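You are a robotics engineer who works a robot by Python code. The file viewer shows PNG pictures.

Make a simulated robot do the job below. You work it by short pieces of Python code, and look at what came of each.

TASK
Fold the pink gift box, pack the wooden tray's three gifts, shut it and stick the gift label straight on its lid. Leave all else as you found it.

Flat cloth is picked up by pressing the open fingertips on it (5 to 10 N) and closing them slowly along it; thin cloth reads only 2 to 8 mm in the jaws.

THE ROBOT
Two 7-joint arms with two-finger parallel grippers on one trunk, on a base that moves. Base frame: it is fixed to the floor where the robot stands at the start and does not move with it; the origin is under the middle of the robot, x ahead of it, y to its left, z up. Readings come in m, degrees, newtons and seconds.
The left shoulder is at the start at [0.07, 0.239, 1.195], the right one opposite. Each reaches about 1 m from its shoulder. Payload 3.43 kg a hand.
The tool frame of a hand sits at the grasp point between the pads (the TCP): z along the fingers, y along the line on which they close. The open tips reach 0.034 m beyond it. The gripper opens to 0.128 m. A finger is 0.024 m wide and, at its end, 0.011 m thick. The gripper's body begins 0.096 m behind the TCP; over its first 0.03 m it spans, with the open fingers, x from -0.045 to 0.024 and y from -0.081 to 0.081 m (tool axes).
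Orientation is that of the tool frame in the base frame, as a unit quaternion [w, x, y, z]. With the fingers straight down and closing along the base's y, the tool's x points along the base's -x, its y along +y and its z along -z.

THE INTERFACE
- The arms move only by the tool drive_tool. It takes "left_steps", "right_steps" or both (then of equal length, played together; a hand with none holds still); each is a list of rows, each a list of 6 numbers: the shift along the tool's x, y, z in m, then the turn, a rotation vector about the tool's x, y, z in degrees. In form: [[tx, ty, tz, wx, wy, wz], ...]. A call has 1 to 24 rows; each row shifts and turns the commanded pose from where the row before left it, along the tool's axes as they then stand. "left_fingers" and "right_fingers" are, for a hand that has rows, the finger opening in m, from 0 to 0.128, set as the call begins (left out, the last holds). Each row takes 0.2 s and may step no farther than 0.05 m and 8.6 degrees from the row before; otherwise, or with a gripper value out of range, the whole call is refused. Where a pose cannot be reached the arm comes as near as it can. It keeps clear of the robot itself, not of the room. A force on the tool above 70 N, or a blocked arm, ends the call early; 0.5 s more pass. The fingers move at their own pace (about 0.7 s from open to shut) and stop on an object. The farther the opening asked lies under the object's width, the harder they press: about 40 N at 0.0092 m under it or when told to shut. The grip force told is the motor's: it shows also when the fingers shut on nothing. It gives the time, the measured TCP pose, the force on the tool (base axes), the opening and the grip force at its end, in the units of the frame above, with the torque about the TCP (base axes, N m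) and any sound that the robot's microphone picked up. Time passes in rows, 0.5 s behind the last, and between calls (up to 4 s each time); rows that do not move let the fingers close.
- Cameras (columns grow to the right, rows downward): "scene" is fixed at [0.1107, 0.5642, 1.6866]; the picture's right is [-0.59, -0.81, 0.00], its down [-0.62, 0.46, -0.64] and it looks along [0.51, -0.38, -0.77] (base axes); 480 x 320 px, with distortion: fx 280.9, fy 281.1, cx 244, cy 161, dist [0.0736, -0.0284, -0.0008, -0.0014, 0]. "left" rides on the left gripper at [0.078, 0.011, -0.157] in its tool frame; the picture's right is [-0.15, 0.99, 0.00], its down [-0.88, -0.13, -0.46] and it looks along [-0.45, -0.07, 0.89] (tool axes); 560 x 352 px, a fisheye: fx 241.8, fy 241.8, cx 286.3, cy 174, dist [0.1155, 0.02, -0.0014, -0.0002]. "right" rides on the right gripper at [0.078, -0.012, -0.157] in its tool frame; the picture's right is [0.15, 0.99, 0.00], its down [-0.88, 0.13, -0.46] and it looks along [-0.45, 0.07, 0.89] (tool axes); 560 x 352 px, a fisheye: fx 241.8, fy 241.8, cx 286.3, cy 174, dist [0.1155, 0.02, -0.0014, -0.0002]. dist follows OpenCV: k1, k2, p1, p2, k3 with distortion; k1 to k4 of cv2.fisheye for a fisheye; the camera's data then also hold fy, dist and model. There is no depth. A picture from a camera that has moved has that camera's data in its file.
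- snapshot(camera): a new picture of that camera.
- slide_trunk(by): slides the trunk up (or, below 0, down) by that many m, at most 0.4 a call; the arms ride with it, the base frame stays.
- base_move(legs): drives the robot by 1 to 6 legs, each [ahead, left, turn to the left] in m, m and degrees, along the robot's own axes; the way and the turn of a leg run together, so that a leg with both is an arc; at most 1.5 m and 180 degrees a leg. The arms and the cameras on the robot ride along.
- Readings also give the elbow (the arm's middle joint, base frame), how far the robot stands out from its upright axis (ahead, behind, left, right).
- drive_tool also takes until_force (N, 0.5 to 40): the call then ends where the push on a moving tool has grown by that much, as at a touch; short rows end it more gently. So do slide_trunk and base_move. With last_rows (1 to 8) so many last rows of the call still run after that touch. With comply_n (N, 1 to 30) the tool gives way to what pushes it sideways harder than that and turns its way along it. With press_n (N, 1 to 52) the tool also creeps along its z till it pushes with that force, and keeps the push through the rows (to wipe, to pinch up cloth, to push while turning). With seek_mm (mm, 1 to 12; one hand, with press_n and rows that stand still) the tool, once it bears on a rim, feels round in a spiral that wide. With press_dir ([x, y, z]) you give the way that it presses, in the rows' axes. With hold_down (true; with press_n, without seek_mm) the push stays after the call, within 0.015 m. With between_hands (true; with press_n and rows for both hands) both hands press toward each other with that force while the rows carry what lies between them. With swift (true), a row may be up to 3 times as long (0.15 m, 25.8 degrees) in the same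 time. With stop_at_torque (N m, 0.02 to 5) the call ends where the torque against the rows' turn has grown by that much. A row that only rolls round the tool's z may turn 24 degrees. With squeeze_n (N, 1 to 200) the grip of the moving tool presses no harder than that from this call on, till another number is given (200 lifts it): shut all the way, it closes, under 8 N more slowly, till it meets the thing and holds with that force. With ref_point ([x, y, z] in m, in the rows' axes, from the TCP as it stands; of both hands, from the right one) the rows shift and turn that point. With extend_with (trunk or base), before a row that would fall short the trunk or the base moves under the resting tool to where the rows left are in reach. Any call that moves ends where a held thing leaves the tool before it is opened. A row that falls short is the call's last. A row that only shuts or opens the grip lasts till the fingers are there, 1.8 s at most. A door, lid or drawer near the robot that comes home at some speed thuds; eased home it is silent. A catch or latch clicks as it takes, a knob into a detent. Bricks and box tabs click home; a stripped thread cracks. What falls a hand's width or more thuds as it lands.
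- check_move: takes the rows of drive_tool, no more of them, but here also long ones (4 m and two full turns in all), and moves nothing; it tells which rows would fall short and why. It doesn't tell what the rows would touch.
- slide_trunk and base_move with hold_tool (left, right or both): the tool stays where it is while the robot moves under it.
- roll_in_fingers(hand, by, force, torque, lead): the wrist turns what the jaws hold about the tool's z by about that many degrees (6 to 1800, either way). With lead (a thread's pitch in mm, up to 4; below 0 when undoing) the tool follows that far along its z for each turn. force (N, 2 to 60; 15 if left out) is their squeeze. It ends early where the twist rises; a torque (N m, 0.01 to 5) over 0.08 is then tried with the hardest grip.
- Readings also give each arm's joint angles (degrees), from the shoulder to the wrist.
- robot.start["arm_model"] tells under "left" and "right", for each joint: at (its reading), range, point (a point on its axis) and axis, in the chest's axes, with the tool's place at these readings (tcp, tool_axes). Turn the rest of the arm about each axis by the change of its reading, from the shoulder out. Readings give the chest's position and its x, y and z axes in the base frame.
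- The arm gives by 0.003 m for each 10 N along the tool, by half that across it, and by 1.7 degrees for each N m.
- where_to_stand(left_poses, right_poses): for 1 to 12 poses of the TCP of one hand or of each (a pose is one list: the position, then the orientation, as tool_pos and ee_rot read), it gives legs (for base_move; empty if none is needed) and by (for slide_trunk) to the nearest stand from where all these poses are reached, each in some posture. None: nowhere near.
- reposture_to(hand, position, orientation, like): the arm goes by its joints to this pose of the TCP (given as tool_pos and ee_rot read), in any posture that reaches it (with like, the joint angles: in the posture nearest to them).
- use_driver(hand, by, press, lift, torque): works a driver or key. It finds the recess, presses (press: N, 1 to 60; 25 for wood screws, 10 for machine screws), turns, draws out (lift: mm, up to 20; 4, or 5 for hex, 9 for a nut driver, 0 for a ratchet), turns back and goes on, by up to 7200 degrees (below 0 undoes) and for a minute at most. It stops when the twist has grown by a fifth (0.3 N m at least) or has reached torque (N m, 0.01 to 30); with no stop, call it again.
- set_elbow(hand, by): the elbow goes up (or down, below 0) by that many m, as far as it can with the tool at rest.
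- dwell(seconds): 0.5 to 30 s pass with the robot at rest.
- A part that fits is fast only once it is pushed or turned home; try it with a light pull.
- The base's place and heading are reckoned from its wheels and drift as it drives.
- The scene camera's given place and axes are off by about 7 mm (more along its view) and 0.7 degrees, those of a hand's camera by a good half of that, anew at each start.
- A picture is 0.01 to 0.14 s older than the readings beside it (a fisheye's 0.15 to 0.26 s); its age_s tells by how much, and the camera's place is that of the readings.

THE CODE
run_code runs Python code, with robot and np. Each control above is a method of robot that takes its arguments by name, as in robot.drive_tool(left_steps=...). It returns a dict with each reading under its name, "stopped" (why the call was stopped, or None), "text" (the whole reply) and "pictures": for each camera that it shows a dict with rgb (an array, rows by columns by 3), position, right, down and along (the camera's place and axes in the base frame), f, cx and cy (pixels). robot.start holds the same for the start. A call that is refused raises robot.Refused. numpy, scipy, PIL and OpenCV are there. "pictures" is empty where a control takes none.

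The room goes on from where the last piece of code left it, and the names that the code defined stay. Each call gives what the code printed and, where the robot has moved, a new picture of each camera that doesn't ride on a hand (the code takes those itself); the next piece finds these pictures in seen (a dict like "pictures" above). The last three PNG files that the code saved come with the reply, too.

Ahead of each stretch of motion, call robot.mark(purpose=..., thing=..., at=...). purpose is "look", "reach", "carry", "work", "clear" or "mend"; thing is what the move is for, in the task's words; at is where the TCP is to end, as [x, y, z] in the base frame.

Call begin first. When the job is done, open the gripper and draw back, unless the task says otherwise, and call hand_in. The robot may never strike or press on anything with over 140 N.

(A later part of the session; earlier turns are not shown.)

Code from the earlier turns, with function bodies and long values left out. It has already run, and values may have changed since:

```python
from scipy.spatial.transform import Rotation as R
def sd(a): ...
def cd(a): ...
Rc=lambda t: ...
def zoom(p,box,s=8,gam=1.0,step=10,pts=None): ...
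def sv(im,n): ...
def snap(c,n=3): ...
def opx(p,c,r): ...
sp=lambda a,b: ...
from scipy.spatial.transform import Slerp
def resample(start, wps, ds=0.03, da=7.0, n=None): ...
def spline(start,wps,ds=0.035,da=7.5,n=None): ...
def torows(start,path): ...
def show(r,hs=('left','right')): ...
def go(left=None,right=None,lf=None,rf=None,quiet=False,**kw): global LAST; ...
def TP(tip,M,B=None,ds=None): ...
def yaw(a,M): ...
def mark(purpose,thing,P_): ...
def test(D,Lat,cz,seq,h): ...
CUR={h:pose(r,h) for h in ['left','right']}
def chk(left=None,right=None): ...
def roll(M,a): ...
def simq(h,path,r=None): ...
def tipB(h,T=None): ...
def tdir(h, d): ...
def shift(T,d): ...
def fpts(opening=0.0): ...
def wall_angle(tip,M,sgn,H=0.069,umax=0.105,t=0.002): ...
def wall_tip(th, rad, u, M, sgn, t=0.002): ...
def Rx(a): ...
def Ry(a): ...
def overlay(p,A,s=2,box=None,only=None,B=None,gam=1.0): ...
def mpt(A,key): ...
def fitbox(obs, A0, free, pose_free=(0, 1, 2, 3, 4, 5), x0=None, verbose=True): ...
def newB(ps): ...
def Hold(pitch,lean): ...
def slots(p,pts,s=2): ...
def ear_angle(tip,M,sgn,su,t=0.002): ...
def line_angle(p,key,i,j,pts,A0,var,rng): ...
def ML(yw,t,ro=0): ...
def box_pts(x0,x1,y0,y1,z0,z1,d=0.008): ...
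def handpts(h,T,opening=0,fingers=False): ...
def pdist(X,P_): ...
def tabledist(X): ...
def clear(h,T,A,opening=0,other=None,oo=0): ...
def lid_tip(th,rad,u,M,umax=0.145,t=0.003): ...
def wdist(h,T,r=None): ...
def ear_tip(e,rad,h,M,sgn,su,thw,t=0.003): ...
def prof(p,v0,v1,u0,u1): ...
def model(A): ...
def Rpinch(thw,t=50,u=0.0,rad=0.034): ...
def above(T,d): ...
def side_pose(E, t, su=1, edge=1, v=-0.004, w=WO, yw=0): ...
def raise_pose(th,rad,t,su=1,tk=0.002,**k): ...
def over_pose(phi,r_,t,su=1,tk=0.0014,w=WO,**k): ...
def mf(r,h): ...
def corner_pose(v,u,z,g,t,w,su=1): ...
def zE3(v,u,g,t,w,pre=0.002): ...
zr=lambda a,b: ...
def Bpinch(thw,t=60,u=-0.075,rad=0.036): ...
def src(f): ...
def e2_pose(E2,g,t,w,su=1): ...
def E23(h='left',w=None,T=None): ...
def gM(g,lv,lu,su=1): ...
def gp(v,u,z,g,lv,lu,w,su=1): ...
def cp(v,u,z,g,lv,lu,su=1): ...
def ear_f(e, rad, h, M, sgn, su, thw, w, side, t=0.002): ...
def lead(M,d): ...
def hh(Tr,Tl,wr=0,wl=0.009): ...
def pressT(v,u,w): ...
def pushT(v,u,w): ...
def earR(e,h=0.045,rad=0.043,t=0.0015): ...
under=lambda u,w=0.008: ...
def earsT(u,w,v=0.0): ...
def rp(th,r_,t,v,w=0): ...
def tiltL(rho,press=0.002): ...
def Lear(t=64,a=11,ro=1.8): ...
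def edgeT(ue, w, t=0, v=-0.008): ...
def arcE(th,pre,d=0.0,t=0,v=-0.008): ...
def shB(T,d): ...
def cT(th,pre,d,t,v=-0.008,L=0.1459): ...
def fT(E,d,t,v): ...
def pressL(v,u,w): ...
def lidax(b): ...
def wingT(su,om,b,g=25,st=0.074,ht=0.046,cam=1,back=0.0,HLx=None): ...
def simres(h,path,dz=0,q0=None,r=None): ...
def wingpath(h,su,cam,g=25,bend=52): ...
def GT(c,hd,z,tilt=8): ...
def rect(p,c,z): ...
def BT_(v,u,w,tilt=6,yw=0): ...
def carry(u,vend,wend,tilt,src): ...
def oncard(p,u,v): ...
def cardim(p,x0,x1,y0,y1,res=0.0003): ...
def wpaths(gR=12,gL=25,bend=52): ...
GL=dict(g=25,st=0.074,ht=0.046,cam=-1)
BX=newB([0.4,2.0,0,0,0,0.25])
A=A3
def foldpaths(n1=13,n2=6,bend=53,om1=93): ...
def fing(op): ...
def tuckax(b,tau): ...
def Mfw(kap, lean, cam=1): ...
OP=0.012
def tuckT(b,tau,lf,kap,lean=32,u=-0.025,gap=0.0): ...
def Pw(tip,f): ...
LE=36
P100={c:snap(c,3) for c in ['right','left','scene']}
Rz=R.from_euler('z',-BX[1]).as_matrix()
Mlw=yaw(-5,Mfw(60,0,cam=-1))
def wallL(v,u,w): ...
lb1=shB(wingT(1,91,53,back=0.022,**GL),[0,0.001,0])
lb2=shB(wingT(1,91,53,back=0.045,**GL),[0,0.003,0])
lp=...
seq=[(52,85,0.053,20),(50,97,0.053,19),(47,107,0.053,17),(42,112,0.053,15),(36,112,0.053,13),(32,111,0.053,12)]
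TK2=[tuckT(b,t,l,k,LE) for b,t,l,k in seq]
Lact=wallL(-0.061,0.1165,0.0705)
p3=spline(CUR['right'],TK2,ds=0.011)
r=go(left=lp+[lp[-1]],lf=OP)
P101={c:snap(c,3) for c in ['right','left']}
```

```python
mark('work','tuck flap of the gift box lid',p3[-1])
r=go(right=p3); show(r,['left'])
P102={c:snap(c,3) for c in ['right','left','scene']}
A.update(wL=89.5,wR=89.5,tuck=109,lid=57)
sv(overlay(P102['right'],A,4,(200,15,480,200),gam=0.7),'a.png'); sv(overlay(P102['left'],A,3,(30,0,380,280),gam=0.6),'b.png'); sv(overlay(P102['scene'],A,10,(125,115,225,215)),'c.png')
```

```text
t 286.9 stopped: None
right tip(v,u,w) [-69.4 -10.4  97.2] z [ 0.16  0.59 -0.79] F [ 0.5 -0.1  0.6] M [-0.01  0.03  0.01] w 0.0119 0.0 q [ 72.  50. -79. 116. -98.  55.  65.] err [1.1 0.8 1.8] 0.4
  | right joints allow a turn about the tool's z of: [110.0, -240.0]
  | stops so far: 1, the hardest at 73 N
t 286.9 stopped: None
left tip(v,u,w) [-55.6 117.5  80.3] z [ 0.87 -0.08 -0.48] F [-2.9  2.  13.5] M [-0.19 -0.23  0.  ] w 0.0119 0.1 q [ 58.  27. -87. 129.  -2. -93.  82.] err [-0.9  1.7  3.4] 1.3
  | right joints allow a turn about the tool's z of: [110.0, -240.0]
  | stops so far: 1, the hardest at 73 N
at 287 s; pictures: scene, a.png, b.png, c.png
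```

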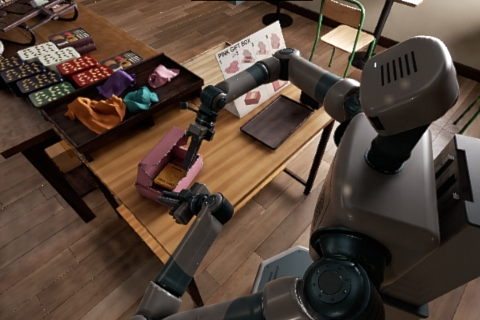

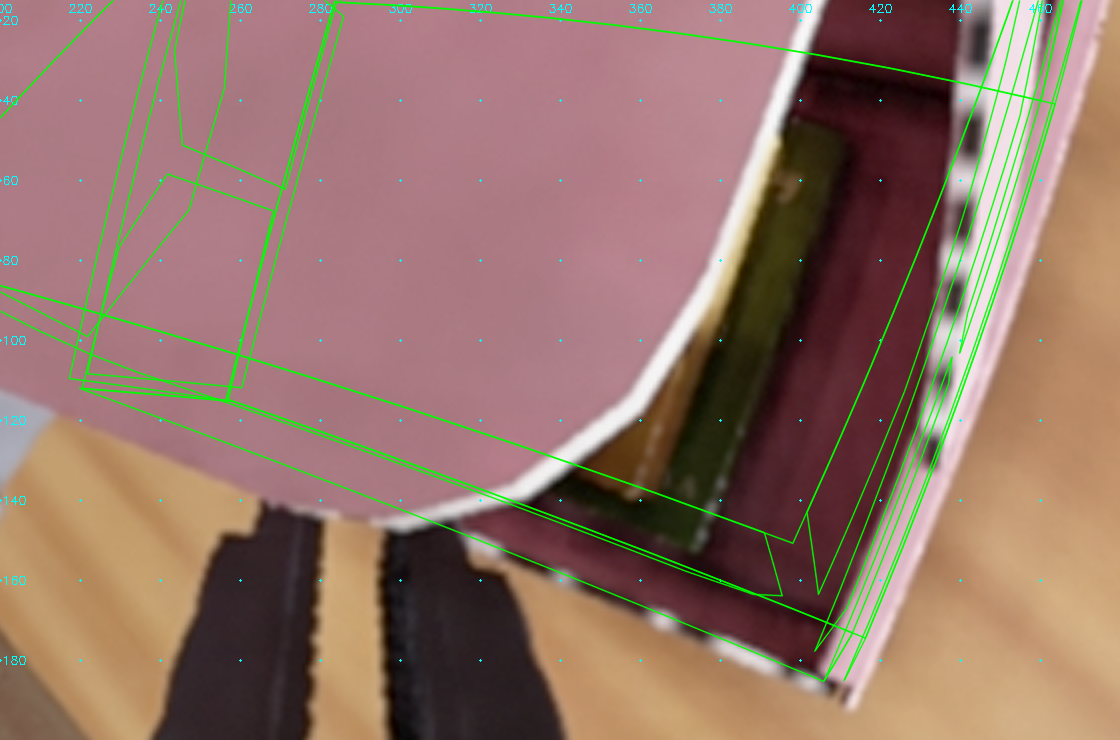

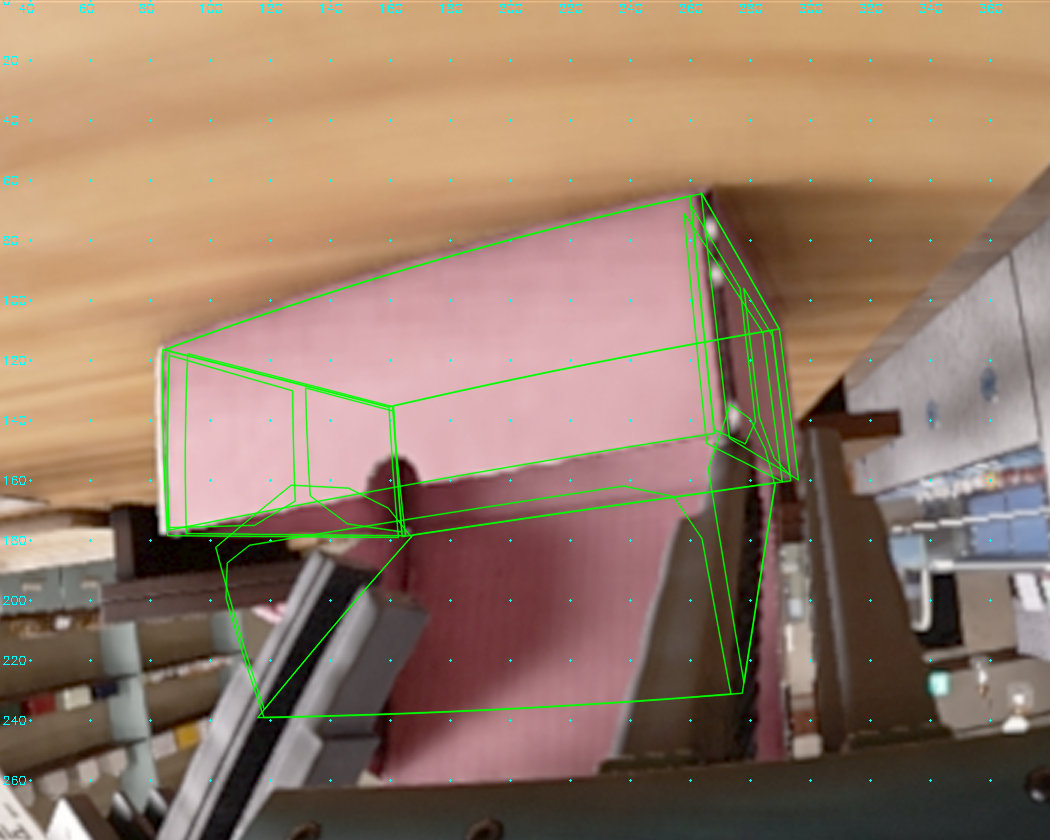

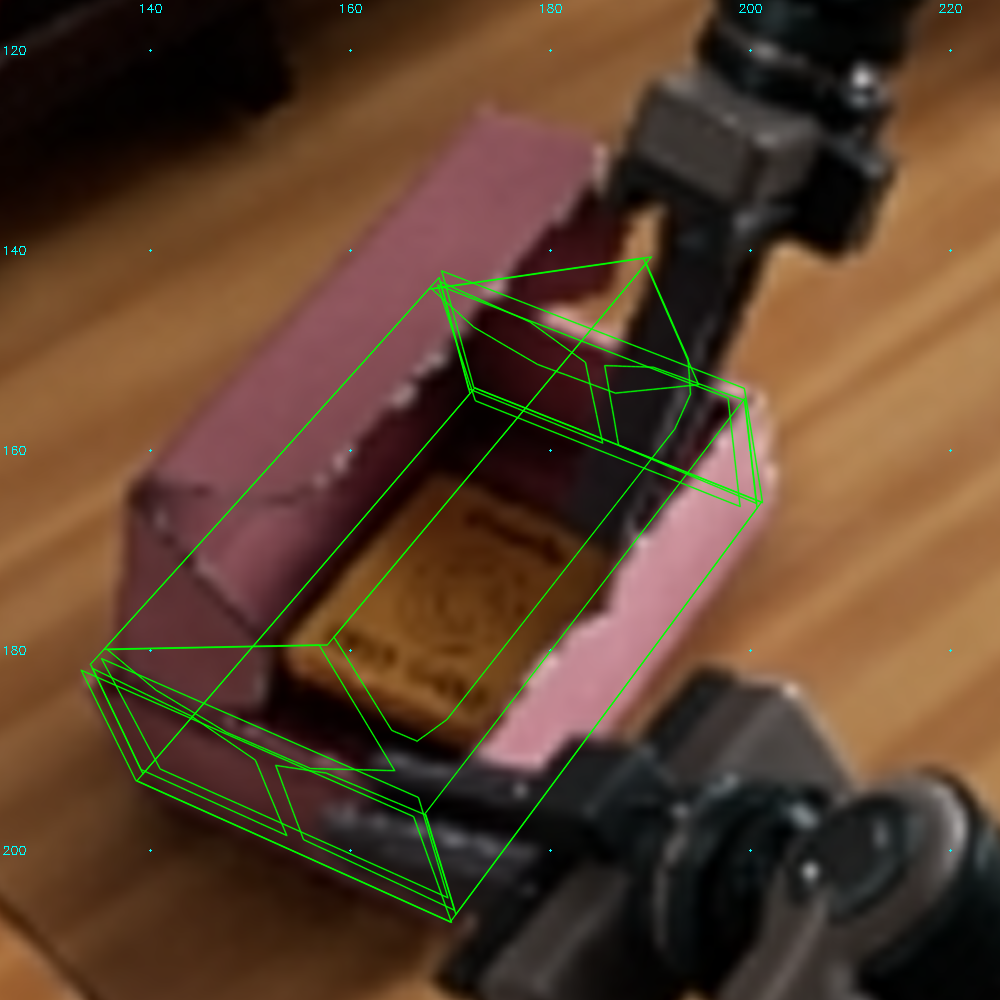

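```python
sv(zoom(P102['right'],(0,0,560,260),2,0.7,20),'a.png'); sv(zoom(P102['left'],(80,130,320,275),5,0.6),'b.png'); sv(zoom(P102['scene'],(125,115,225,215),10,0.6,5),'c.png')
```

```text
at 287 s; pictures: a.png, b.png, c.png
```

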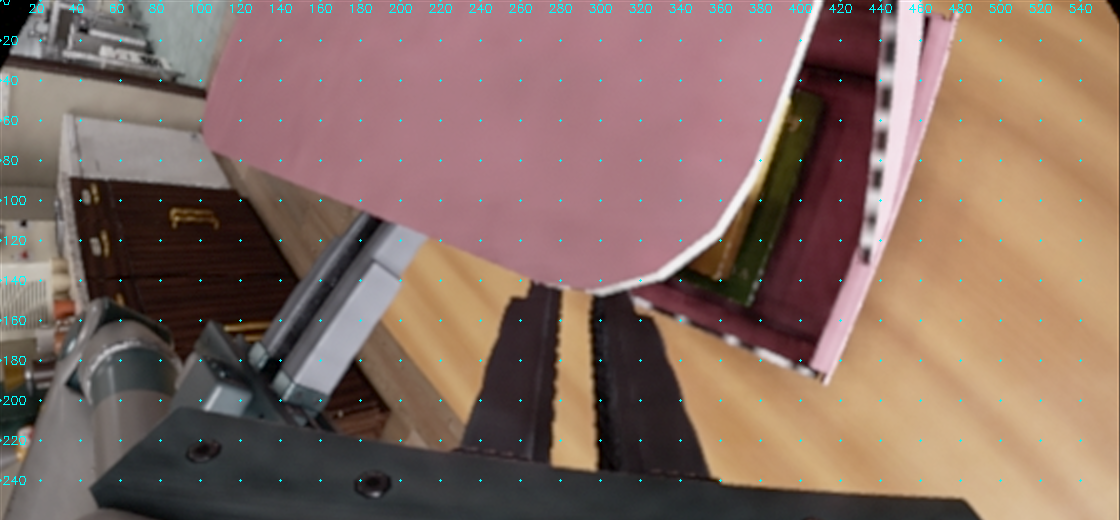

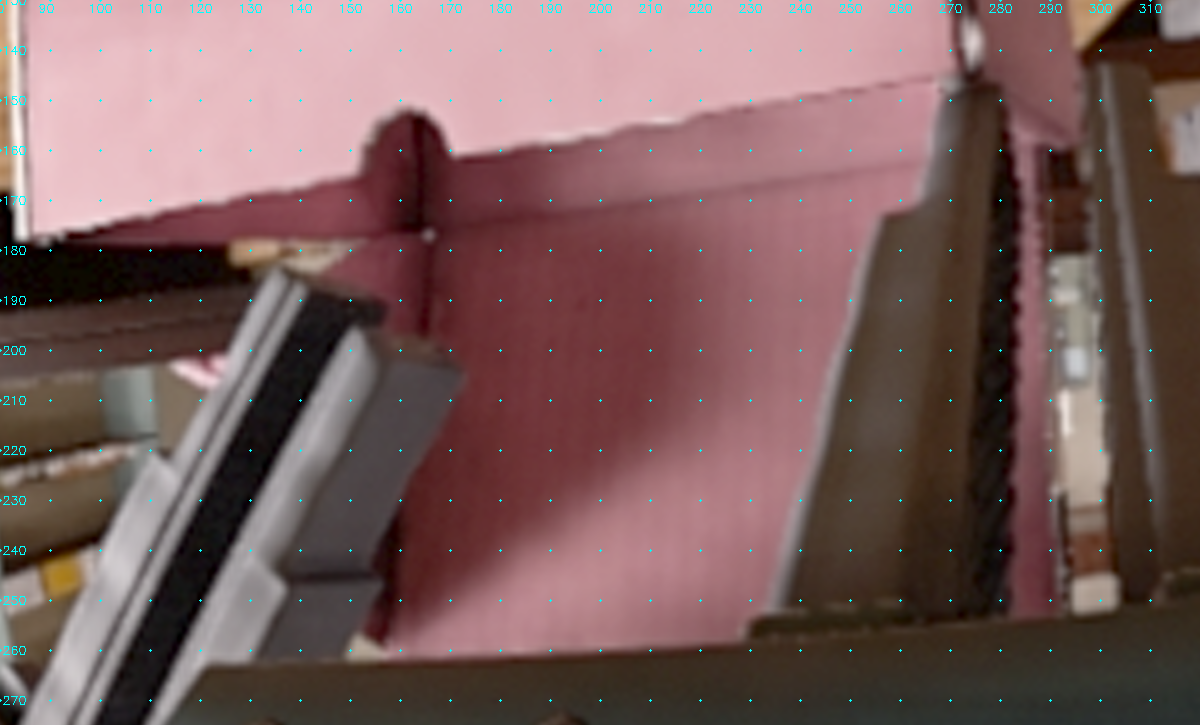

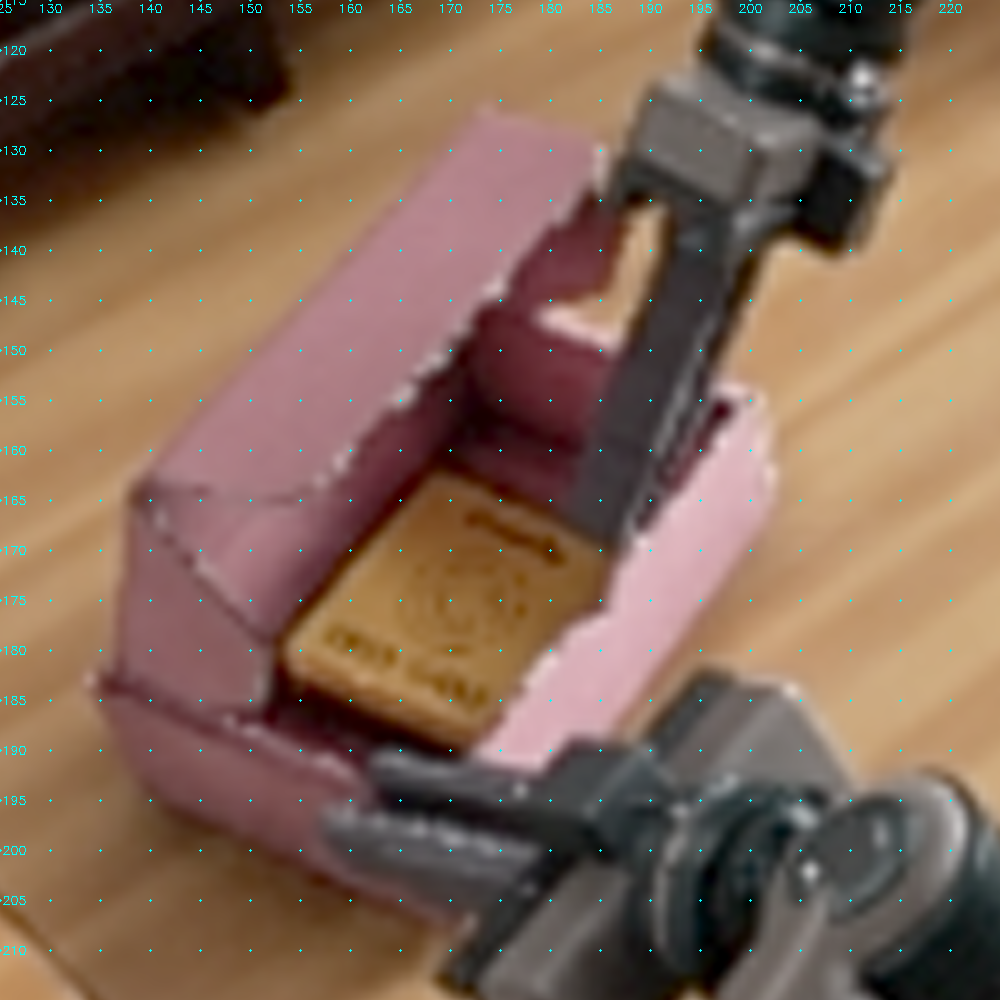

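```python
pr,pl,ps_=P102['right'],P102['left'],P102['scene']
obs=[(ps_,('lid',3),172.8,126.3),(ps_,('lid',2),138.3,164.3),(ps_,('wL',4),151.5,179.3),(ps_,('wL',3),151,186),(pr,('wR',4),431.5,131),(pr,('tuck',7),380,87),(pr,('tuck',6),345,128),(pr,('tuck',5),297,145.5),(pr,('tuck',4),104,73),(pl,('lid',3),157,259.5)]
obs=obs[:-1]
A_=dict(A); A_.update(lid=22,tuck=50,wL=85,wR=85)
ps,A3=fitbox(obs,A_,['lid','tuck','wL','wR'],())
sv(overlay(pr,A3,2,(0,0,560,260),gam=0.7,only=['lid','tuck','wR','wL','iR','oR']),'a.png'); sv(overlay(pl,A3,5,(80,130,320,275),gam=0.6,only=['lid','tuck','wR','wL','iR','oR','iL']),'b.png'); sv(overlay(ps_,A3,10,(125,115,225,215),gam=0.6,only=['lid','tuck','wR','wL','iR','oR','iL','oL']),'c.png')
print(clear('right',CUR['right'],A3,OP))
```

```text
pose [0. 0. 0. 0. 0. 0.] {'lid': 20.6, 'tuck': 67.3, 'wL': 81.3, 'wR': 81.3} res [ -0.3  -1.9  -1.5  -2.   -0.5  -0.8  -1.2  -1.4   0.2 -11.1   1.    1.5
  -1.3   1.7  -1.3 -14.   13.3  -0.8]
body: tuck 27 wR 49 lid 57 | fing: F 18 tuck 32 wR 49 |
at 287 s; pictures: a.png, b.png, c.png
```

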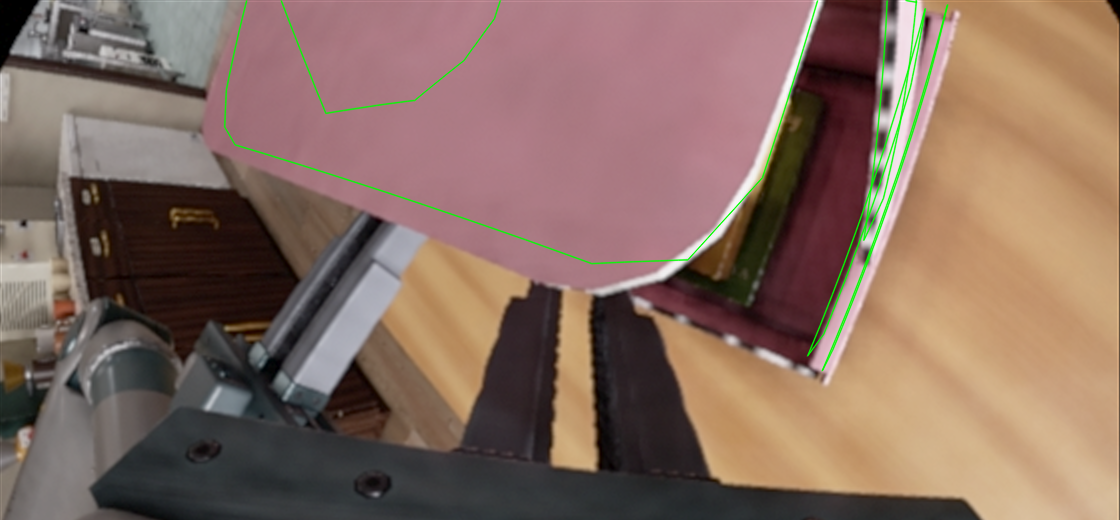

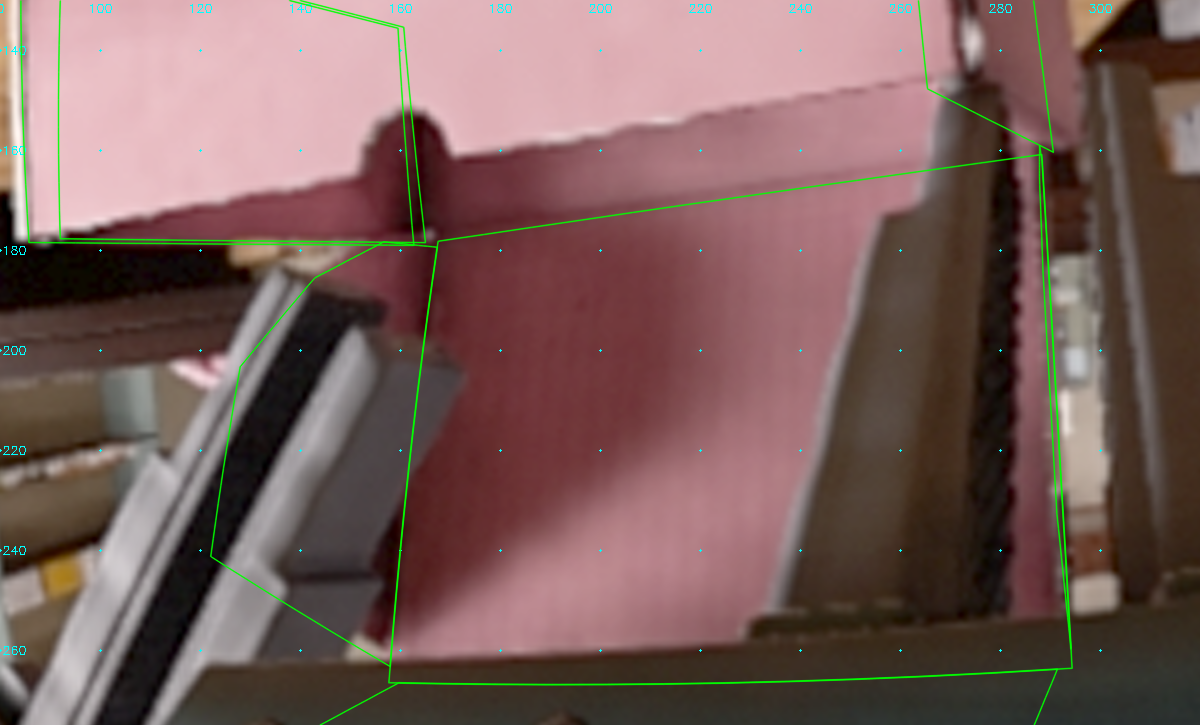

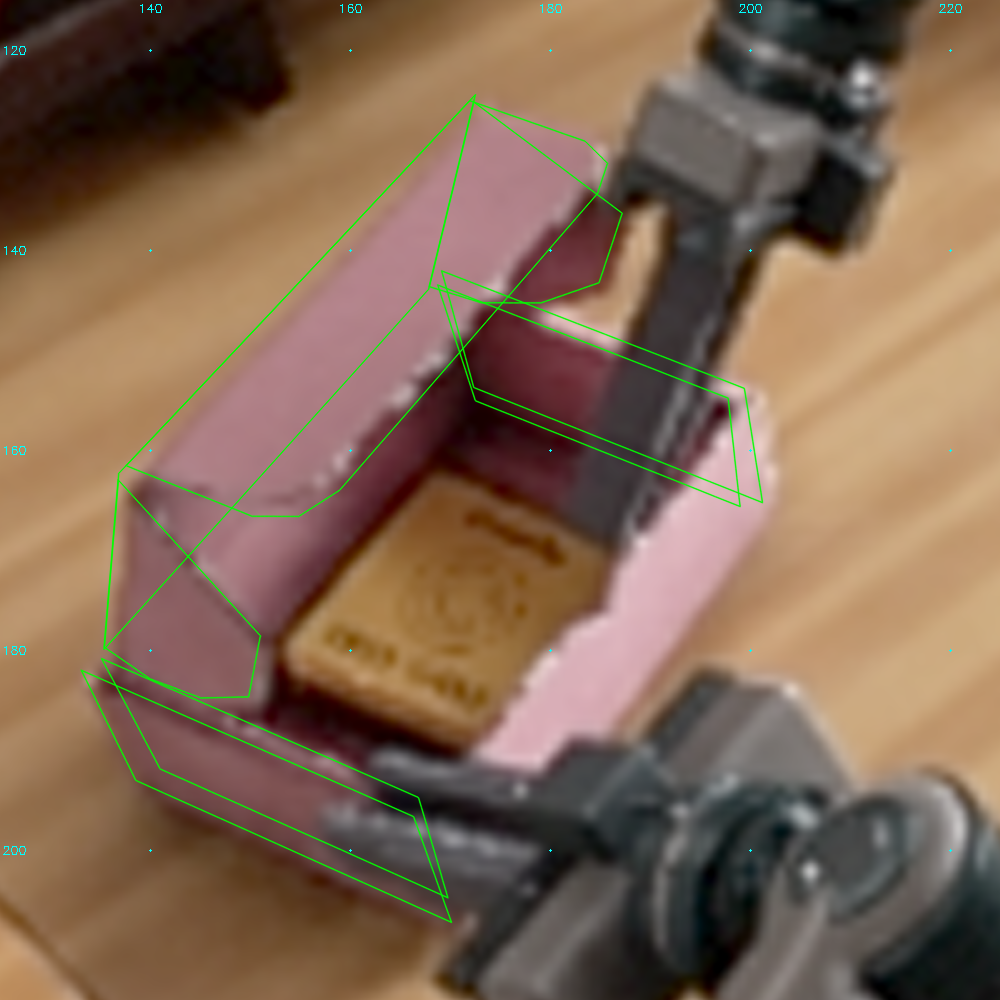

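```python
pr=snap('right',6); pl=snap('left',6)
sv(zoom(pr,(400,0,500,150),8,0.8,10),'a.png'); sv(zoom(pl,(110,160,190,275),10,0.6,10),'b.png'); sv(zoom(pl,(250,130,320,275),8,0.6,10),'c.png')
```

```text
at 287 s; pictures: a.png, b.png, c.png
```

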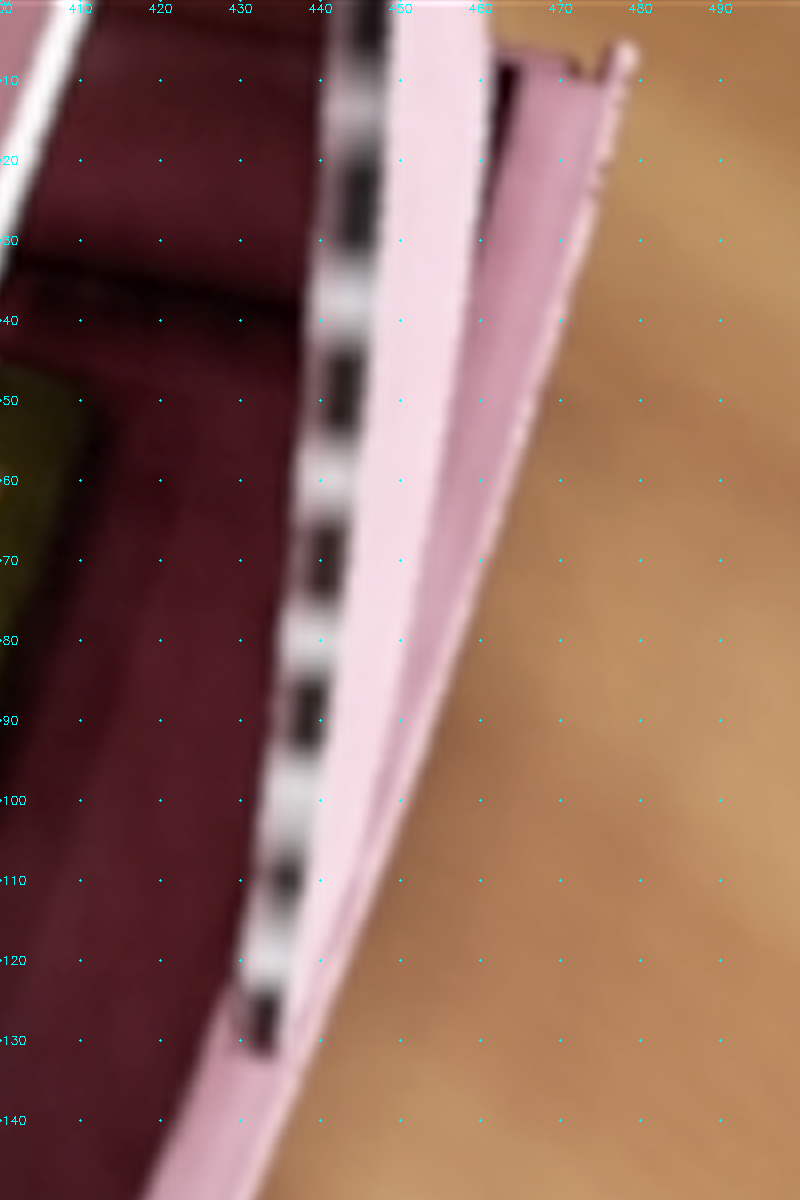

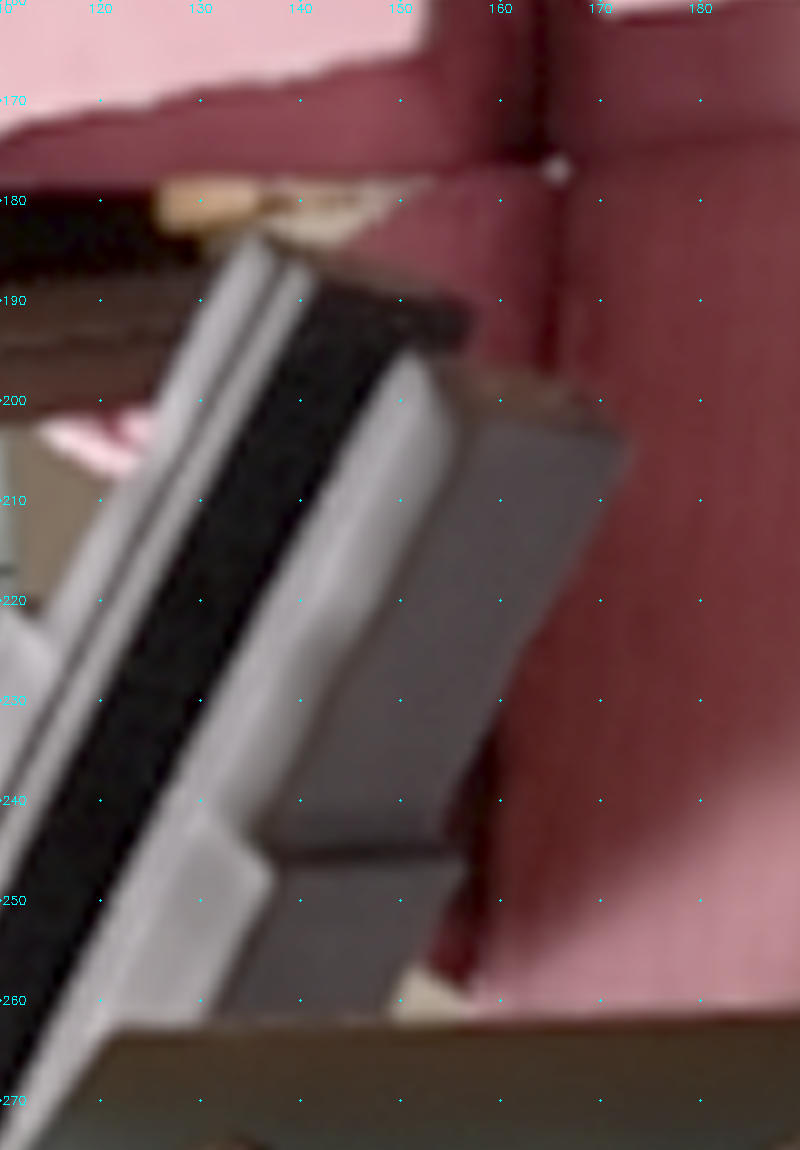

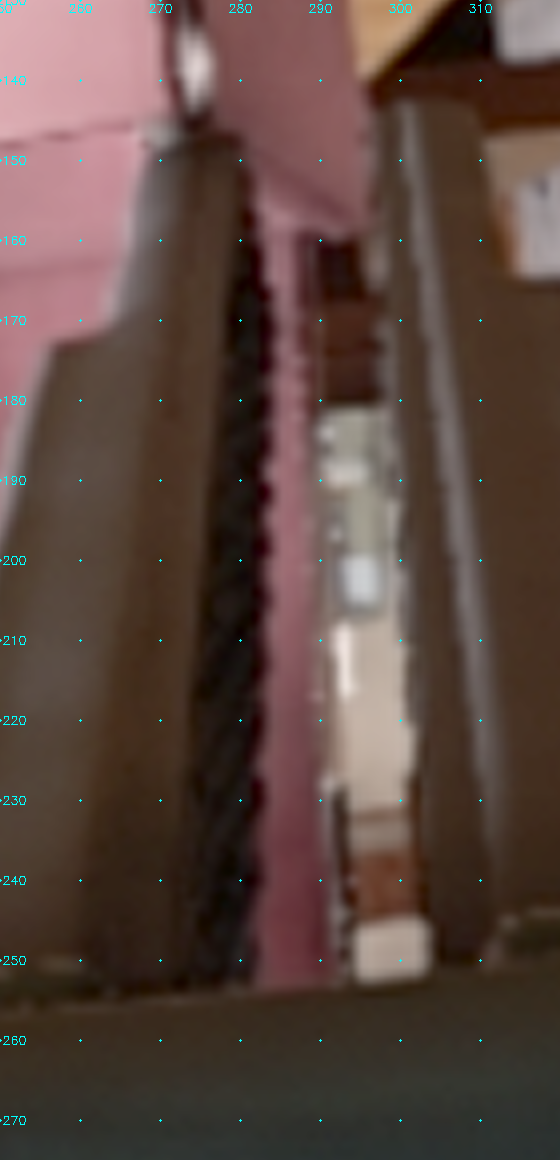

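```python
obs=[(pr,('wR',4),432,131),(pr,('tuck',5),297,145.5),(pr,('tuck',4),104,73),(pl,('wR',5),157,259.5),(pr,(0.069,-0.1083,0.0693),479,5.5),(pr,(-0.069,-0.1083,0.0693),413.5,192),(pl,(0.068,-0.097,0.0700),165.5,177),(pl,(-0.069,-0.1083,0.0693),83,178.5),(pl,(-0.069,-0.1083,-0.0025),82.5,116),(pl,(-0.069,0.1083,-0.0025),267,62),(pl,(0.069,0.1083,0.0693),296,159),(ps_,('wL',4),150.5,177.8)]
A_=dict(A); A_.update(lid=24,tuck=55,wL=85,wR=85)
ps,A3=fitbox(obs,A_,['lid','tuck','wL','wR'],(0,1,5))
Bn=newB(ps)
sv(overlay(pr,A3,2,(0,0,560,260),B=Bn,gam=0.7,only=['lid','tuck','wR','wL','iR','oR']),'a.png'); sv(overlay(pl,A3,5,(80,130,320,275),B=Bn,gam=0.6,only=['lid','tuck','wR','wL','iR','oR','iL']),'b.png'); sv(overlay(ps_,A3,10,(125,115,225,215),B=Bn,gam=0.6,only=['lid','tuck','wR','wL','iR','oR','iL','oL']),'c.png')
print(clear('right',CUR['right'],A3,OP)); print(np.round(model(A3)['tuck']*1000,1))
```

```text
pose [-0.5 -2.2  0.   0.   0.  -0.8] {'lid': 21.7, 'tuck': 64.0, 'wL': 79.7, 'wR': 81.6} res [ 0.2 -1.7 -3.5 -0.4 11.3  1.5 -2.5  3.9  0.4  0.6 -0.4 -3.1 -0.5  1.9
 -0.2  0.2 -1.2 -0.6 -3.2  1.4 -1.3  1.1  0.7  1. ]
body: tuck 24 wR 50 lid 57 | fing: F 18 tuck 30 wR 48 | 
[[ 17.2 -93.  192.8]
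 [ 17.2  93.  192.8]
 [-30.7  93.  195.9]
 [-43.7  87.  196.7]
 [-48.7  73.  197. ]
 [-48.7 -73.  197. ]
 [-43.7 -87.  196.7]
 [-30.7 -93.  195.9]]
at 287 s; pictures: a.png, b.png, c.png
```

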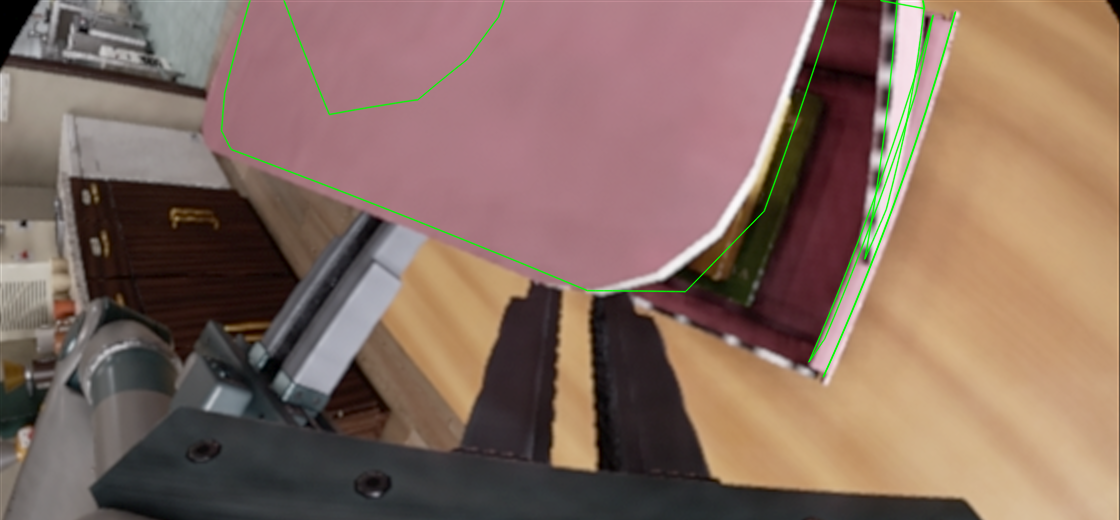

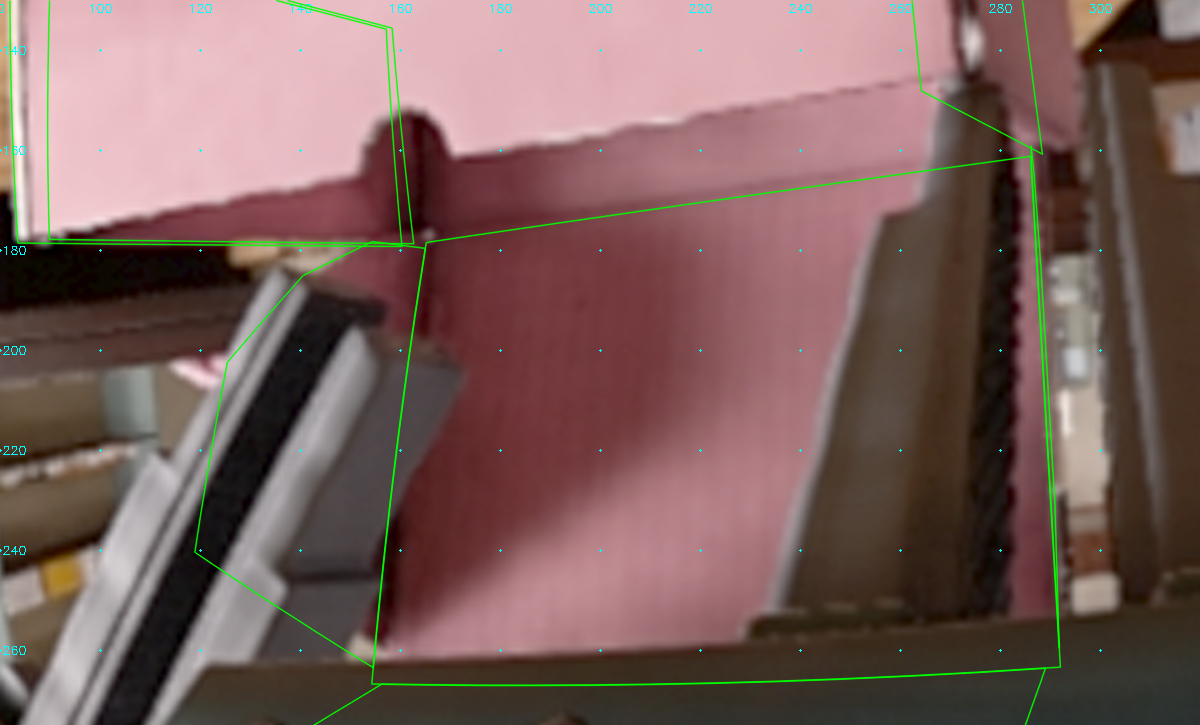

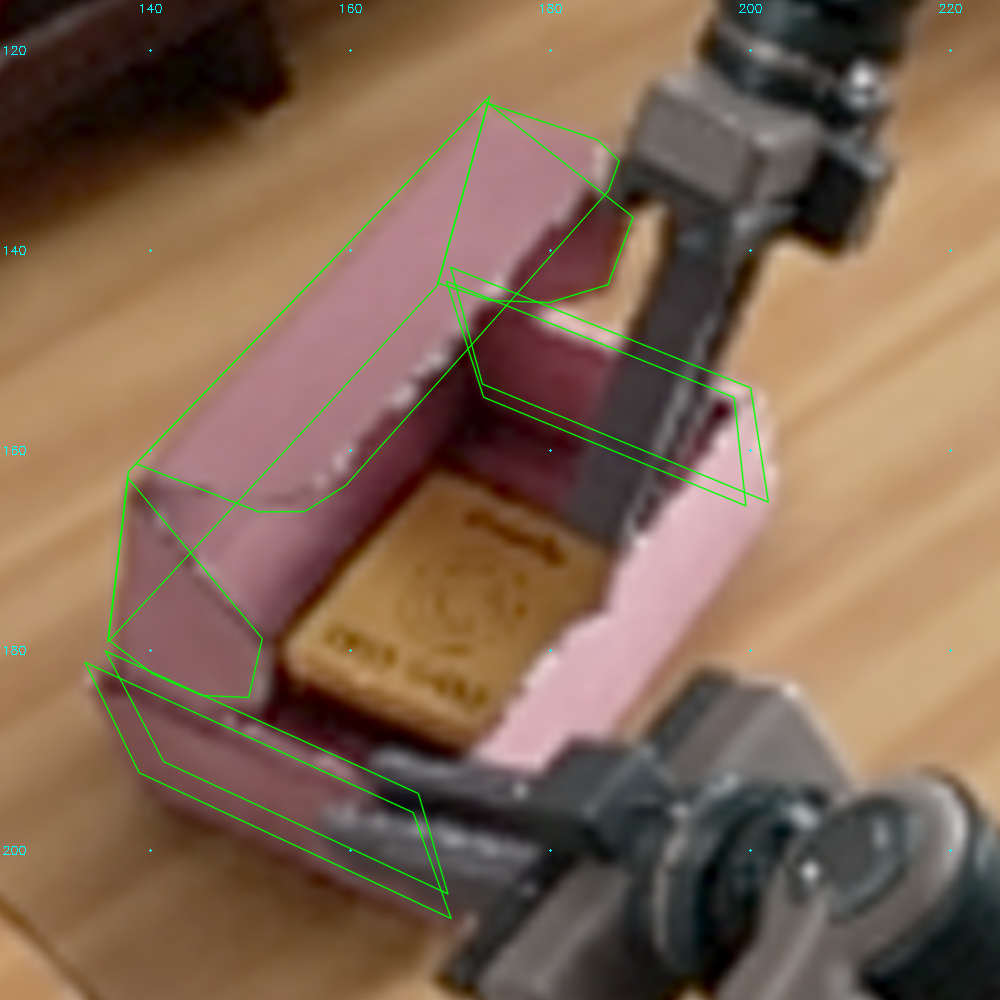

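```python
A=A3; A['wL']=A['wR']=84
WV=0.052
def Mv(kap,lean): return R.from_euler('y',-kap,degrees=True).as_matrix()@Rc(lean)
def vT(b,tau,l=0.040,lean=18,u=-0.02,kmin=-8,gap=0.0):
    Ht,d,no=tuckax(b,tau); s_,n_=lidax(b)
    Pf=Ht+d*l+no*(0.00125+gap)
    # back pad edge on the lid's back face, WV away
    q=Pf-(Ht-n_*0.00125); a=q@(-s_); c=np.linalg.norm(q-a*(-s_)); m=a+np.sqrt(WV**2-c**2)
    Pb=Ht-n_*0.00125-s_*m; y=(Pb-Pf)/WV; kap=max(kmin,np.degrees(np.arctan2(y[2],y[0])))
    M=Mv(kap,lean); y=np.array([cd(kap),0,sd(kap)])
    return TP(Pf+y*WV/2+[0,u,0]+0.012*M[:,0],M),kap,m
seqV=[(67,63),(62,72),(56,83),(50,94),(45,104),(40,111),(35,112),(31,111),(26,110),(22,108)]
TV=[]
for b,t in seqV:
    T,k,m=vT(b,t); TV.append(T); A_=dict(A); A_.update(tuck=t,lid=89.4-b,wL=89,wR=89)
    print(b,t,'kap',round(k),'m',round(m*1000),np.round(tipB('right',T)*1000),'end',np.round(model(A_)['tuck'][4][[0,2]]*1000),clear('right',T,A_,WV,CUR['left'],OP))
T0=vT(67,63,gap=0.010)[0]
Mh=Slerp([0,1],R.from_matrix([CUR['right'][1],T0[1]]))
t0=tipB('right',T0)
app=[Pw([-0.085,-0.030,0.125],0.06),Pw([-0.102,-0.052,0.170],0.3),Pw([-0.085,-0.048,0.222],0.6),Pw([-0.035,-0.025,0.232],0.88),T0]
p1=spline(CUR['right'],app,ds=0.03,da=8)
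print(clear('right',CUR['right'],A,WV))
for T in p1: print(np.round(tipB('right',T)*1000),clear('right',T,A,WV,CUR['left'],OP))
simq('right',p1+TV); chk(right=p1+TV)
```

```text
67 63 kap -8 m 18 [  2.  -9. 196.] end [-50. 197.] body: lid 111 tuck 111 wR 115 | fing: tuck 1 lid 9 wR 74 | hands 128
62 72 kap -8 m 21 [ -8.  -9. 182.] end [-60. 176.] body: lid 102 tuck 102 wR 106 | fing: tuck 1 lid 4 wR 71 | hands 117
56 83 kap -4 m 26 [-17.  -9. 165.] end [-66. 150.] body: lid 93 tuck 93 wR 97 | fing: tuck 1 lid 1 wR 69 | hands 109
50 94 kap 2 m 33 [-22.  -9. 150.] end [-65. 126.] body: lid 87 tuck 87 wR 91 | fing: tuck 1 lid 1 wR 68 | hands 105
45 104 kap 6 m 41 [-23.  -9. 136.] end [-61. 107.] body: lid 82 tuck 82 wR 85 | fing: tuck 1 lid 1 F 62 | hands 101
40 111 kap 9 m 48 [-23.  -9. 125.] end [-56.  93.] body: lid 78 tuck 78 wR 82 | fing: tuck 1 lid 1 F 49 | hands 98
35 112 kap 13 m 48 [-27.  -9. 117.] end [-56.  82.] body: lid 78 tuck 78 wR 81 | fing: tuck 1 lid 1 F 37 | hands 92
31 111 kap 18 m 48 [-31.  -9. 110.] end [-58.  73.] body: lid 78 tuck 78 wR 82 | fing: tuck 1 lid 1 F 28 | hands 83
26 110 kap 23 m 47 [-35.  -9. 102.] end [-59.  62.] body: lid 79 tuck 79 wR 82 | fing: tuck 1 lid 1 F 16 | hands 77
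22 108 kap 28 m 45 [-39.  -9.  95.] end [-61.  54.] body: lid 79 tuck 79 wR 83 | fing: tuck 1 lid 1 F 6 | hands 57
body: tuck 24 wR 51 lid 57 | fing: F 7 tuck 30 wR 39 | 
[-82. -26. 119.] body: tuck 46 wR 77 lid 85 | fing: F 30 tuck 37 wR 42 | hands 80
[-91. -38. 138.] body: tuck 65 wR 95 lid 104 | fing: tuck 39 wR 44 F 51 | hands 76
[-98. -48. 155.] body: tuck 81 wR 108 lid 110 | fing: tuck 38 wR 49 F 69 | hands 78
[-102.  -52.  171.] body: tuck 93 lid 113 wR 115 | fing: tuck 32 wR 53 F 85 | hands 81
[-100.  -52.  190.] body: tuck 102 lid 115 wR 119 | fing: tuck 20 wR 60 lid 83 | hands 85
[-95. -51. 208.] body: tuck 116 lid 123 wR 127 | fing: tuck 11 wR 68 lid 77 | hands 93
[-87. -49. 220.] body: tuck 126 lid 131 wR 135 | fing: tuck 14 lid 70 wR 71 | hands 100
[-76. -44. 226.] body: tuck 130 lid 133 wR 137 | fing: tuck 14 lid 61 wR 70 | hands 104
[-60. -37. 230.] body: lid 132 tuck 133 wR 136 | fing: tuck 20 lid 50 wR 67 | hands 110
[-41. -27. 232.] body: lid 134 tuck 135 wR 137 | fing: tuck 25 lid 37 wR 65 | hands 117
[-20. -19. 226.] body: lid 133 tuck 134 wR 137 | fing: tuck 22 lid 23 wR 69 | hands 123
[  3.  -9. 206.] body: lid 121 tuck 121 wR 125 | fing: tuck 10 lid 12 wR 76 | hands 131
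2 [ 77.  54. -76. 117. -84.  63.  42.] 0.0 elb [-0.28 -0.5   0.34]
5 [ 83.  50. -73. 110. -75.  76.  19.] 0.0 elb [-0.25 -0.47  0.37]
8 [ 87.  41. -73.  98. -73.  87.  -5.] 0.0 elb [-0.21 -0.42  0.38]
11 [ 88.  30. -76.  80. -77.  92. -31.] 0.0 elb [-0.18 -0.34  0.39]
14 [ 85.  33. -77.  90. -82.  86. -27.] 0.0 elb [-0.19 -0.37  0.36]
17 [ 81.  38. -79. 104. -97.  77. -20.] 0.0 elb [-0.2  -0.4   0.34]
20 [  77.   41.  -81.  118. -118.   73.  -10.] 0.0 elb [-0.22 -0.42  0.32]
21 [  75.   42.  -82.  122. -126.   73.   -7.] 0.0 elb [-0.22 -0.42  0.3 ]
every row is in reach
at 287 s; pictures: scene
```

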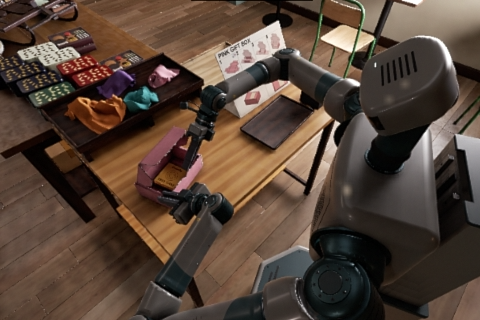

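```python
app=[Pw([-0.086,-0.030,0.125],0.06),Pw([-0.108,-0.052,0.172],0.3),Pw([-0.090,-0.048,0.228],0.6),Pw([-0.035,-0.025,0.234],0.88),T0]
p1=spline(CUR['right'],app,ds=0.03,da=8)
mark('mend','tuck flap of the gift box lid',T0)
r=go(right=p1,rf=WV); show(r,['left'])
P103={c:snap(c,3) for c in ['right','left','scene']}
sv(overlay(P103['right'],A,3,(120,0,460,260),gam=0.7,only=['lid','tuck','wR','wL','iR','oR','iL','F']),'a.png'); sv(overlay(P103['left'],A,5,(80,130,320,275),gam=0.6,only=['lid','tuck','wR','wL','iR','oR','iL']),'b.png')
```

```text
t 290.0 stopped: None
right tip(v,u,w) [  4.3  -7.1 206.7] z [-0.14  0.31 -0.94] F [-0.1 -0.4 -0.2] M [ 0.01 -0.    0.01] w 0.0521 0.0 q [ 88.  30. -75.  82. -77.  92. -31.] err [1.5 1.4 0.4] 0.3
  | right joints allow a turn about the tool's z of: [210.0, -140.0]
  | stops so far: 1, the hardest at 73 N
t 290.0 stopped: None
left tip(v,u,w) [-55.4 117.6  80.2] z [ 0.87 -0.08 -0.48] F [-1.2  0.1 13.9] M [-0.2  -0.29  0.04] w 0.0118 0.0 q [ 57.  27. -87. 129.  -2. -92.  82.] err [-0.8  1.7  3.3] 1.4
  | right joints allow a turn about the tool's z of: [210.0, -140.0]
  | stops so far: 1, the hardest at 73 N
at 290 s; pictures: scene, a.png, b.png
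```

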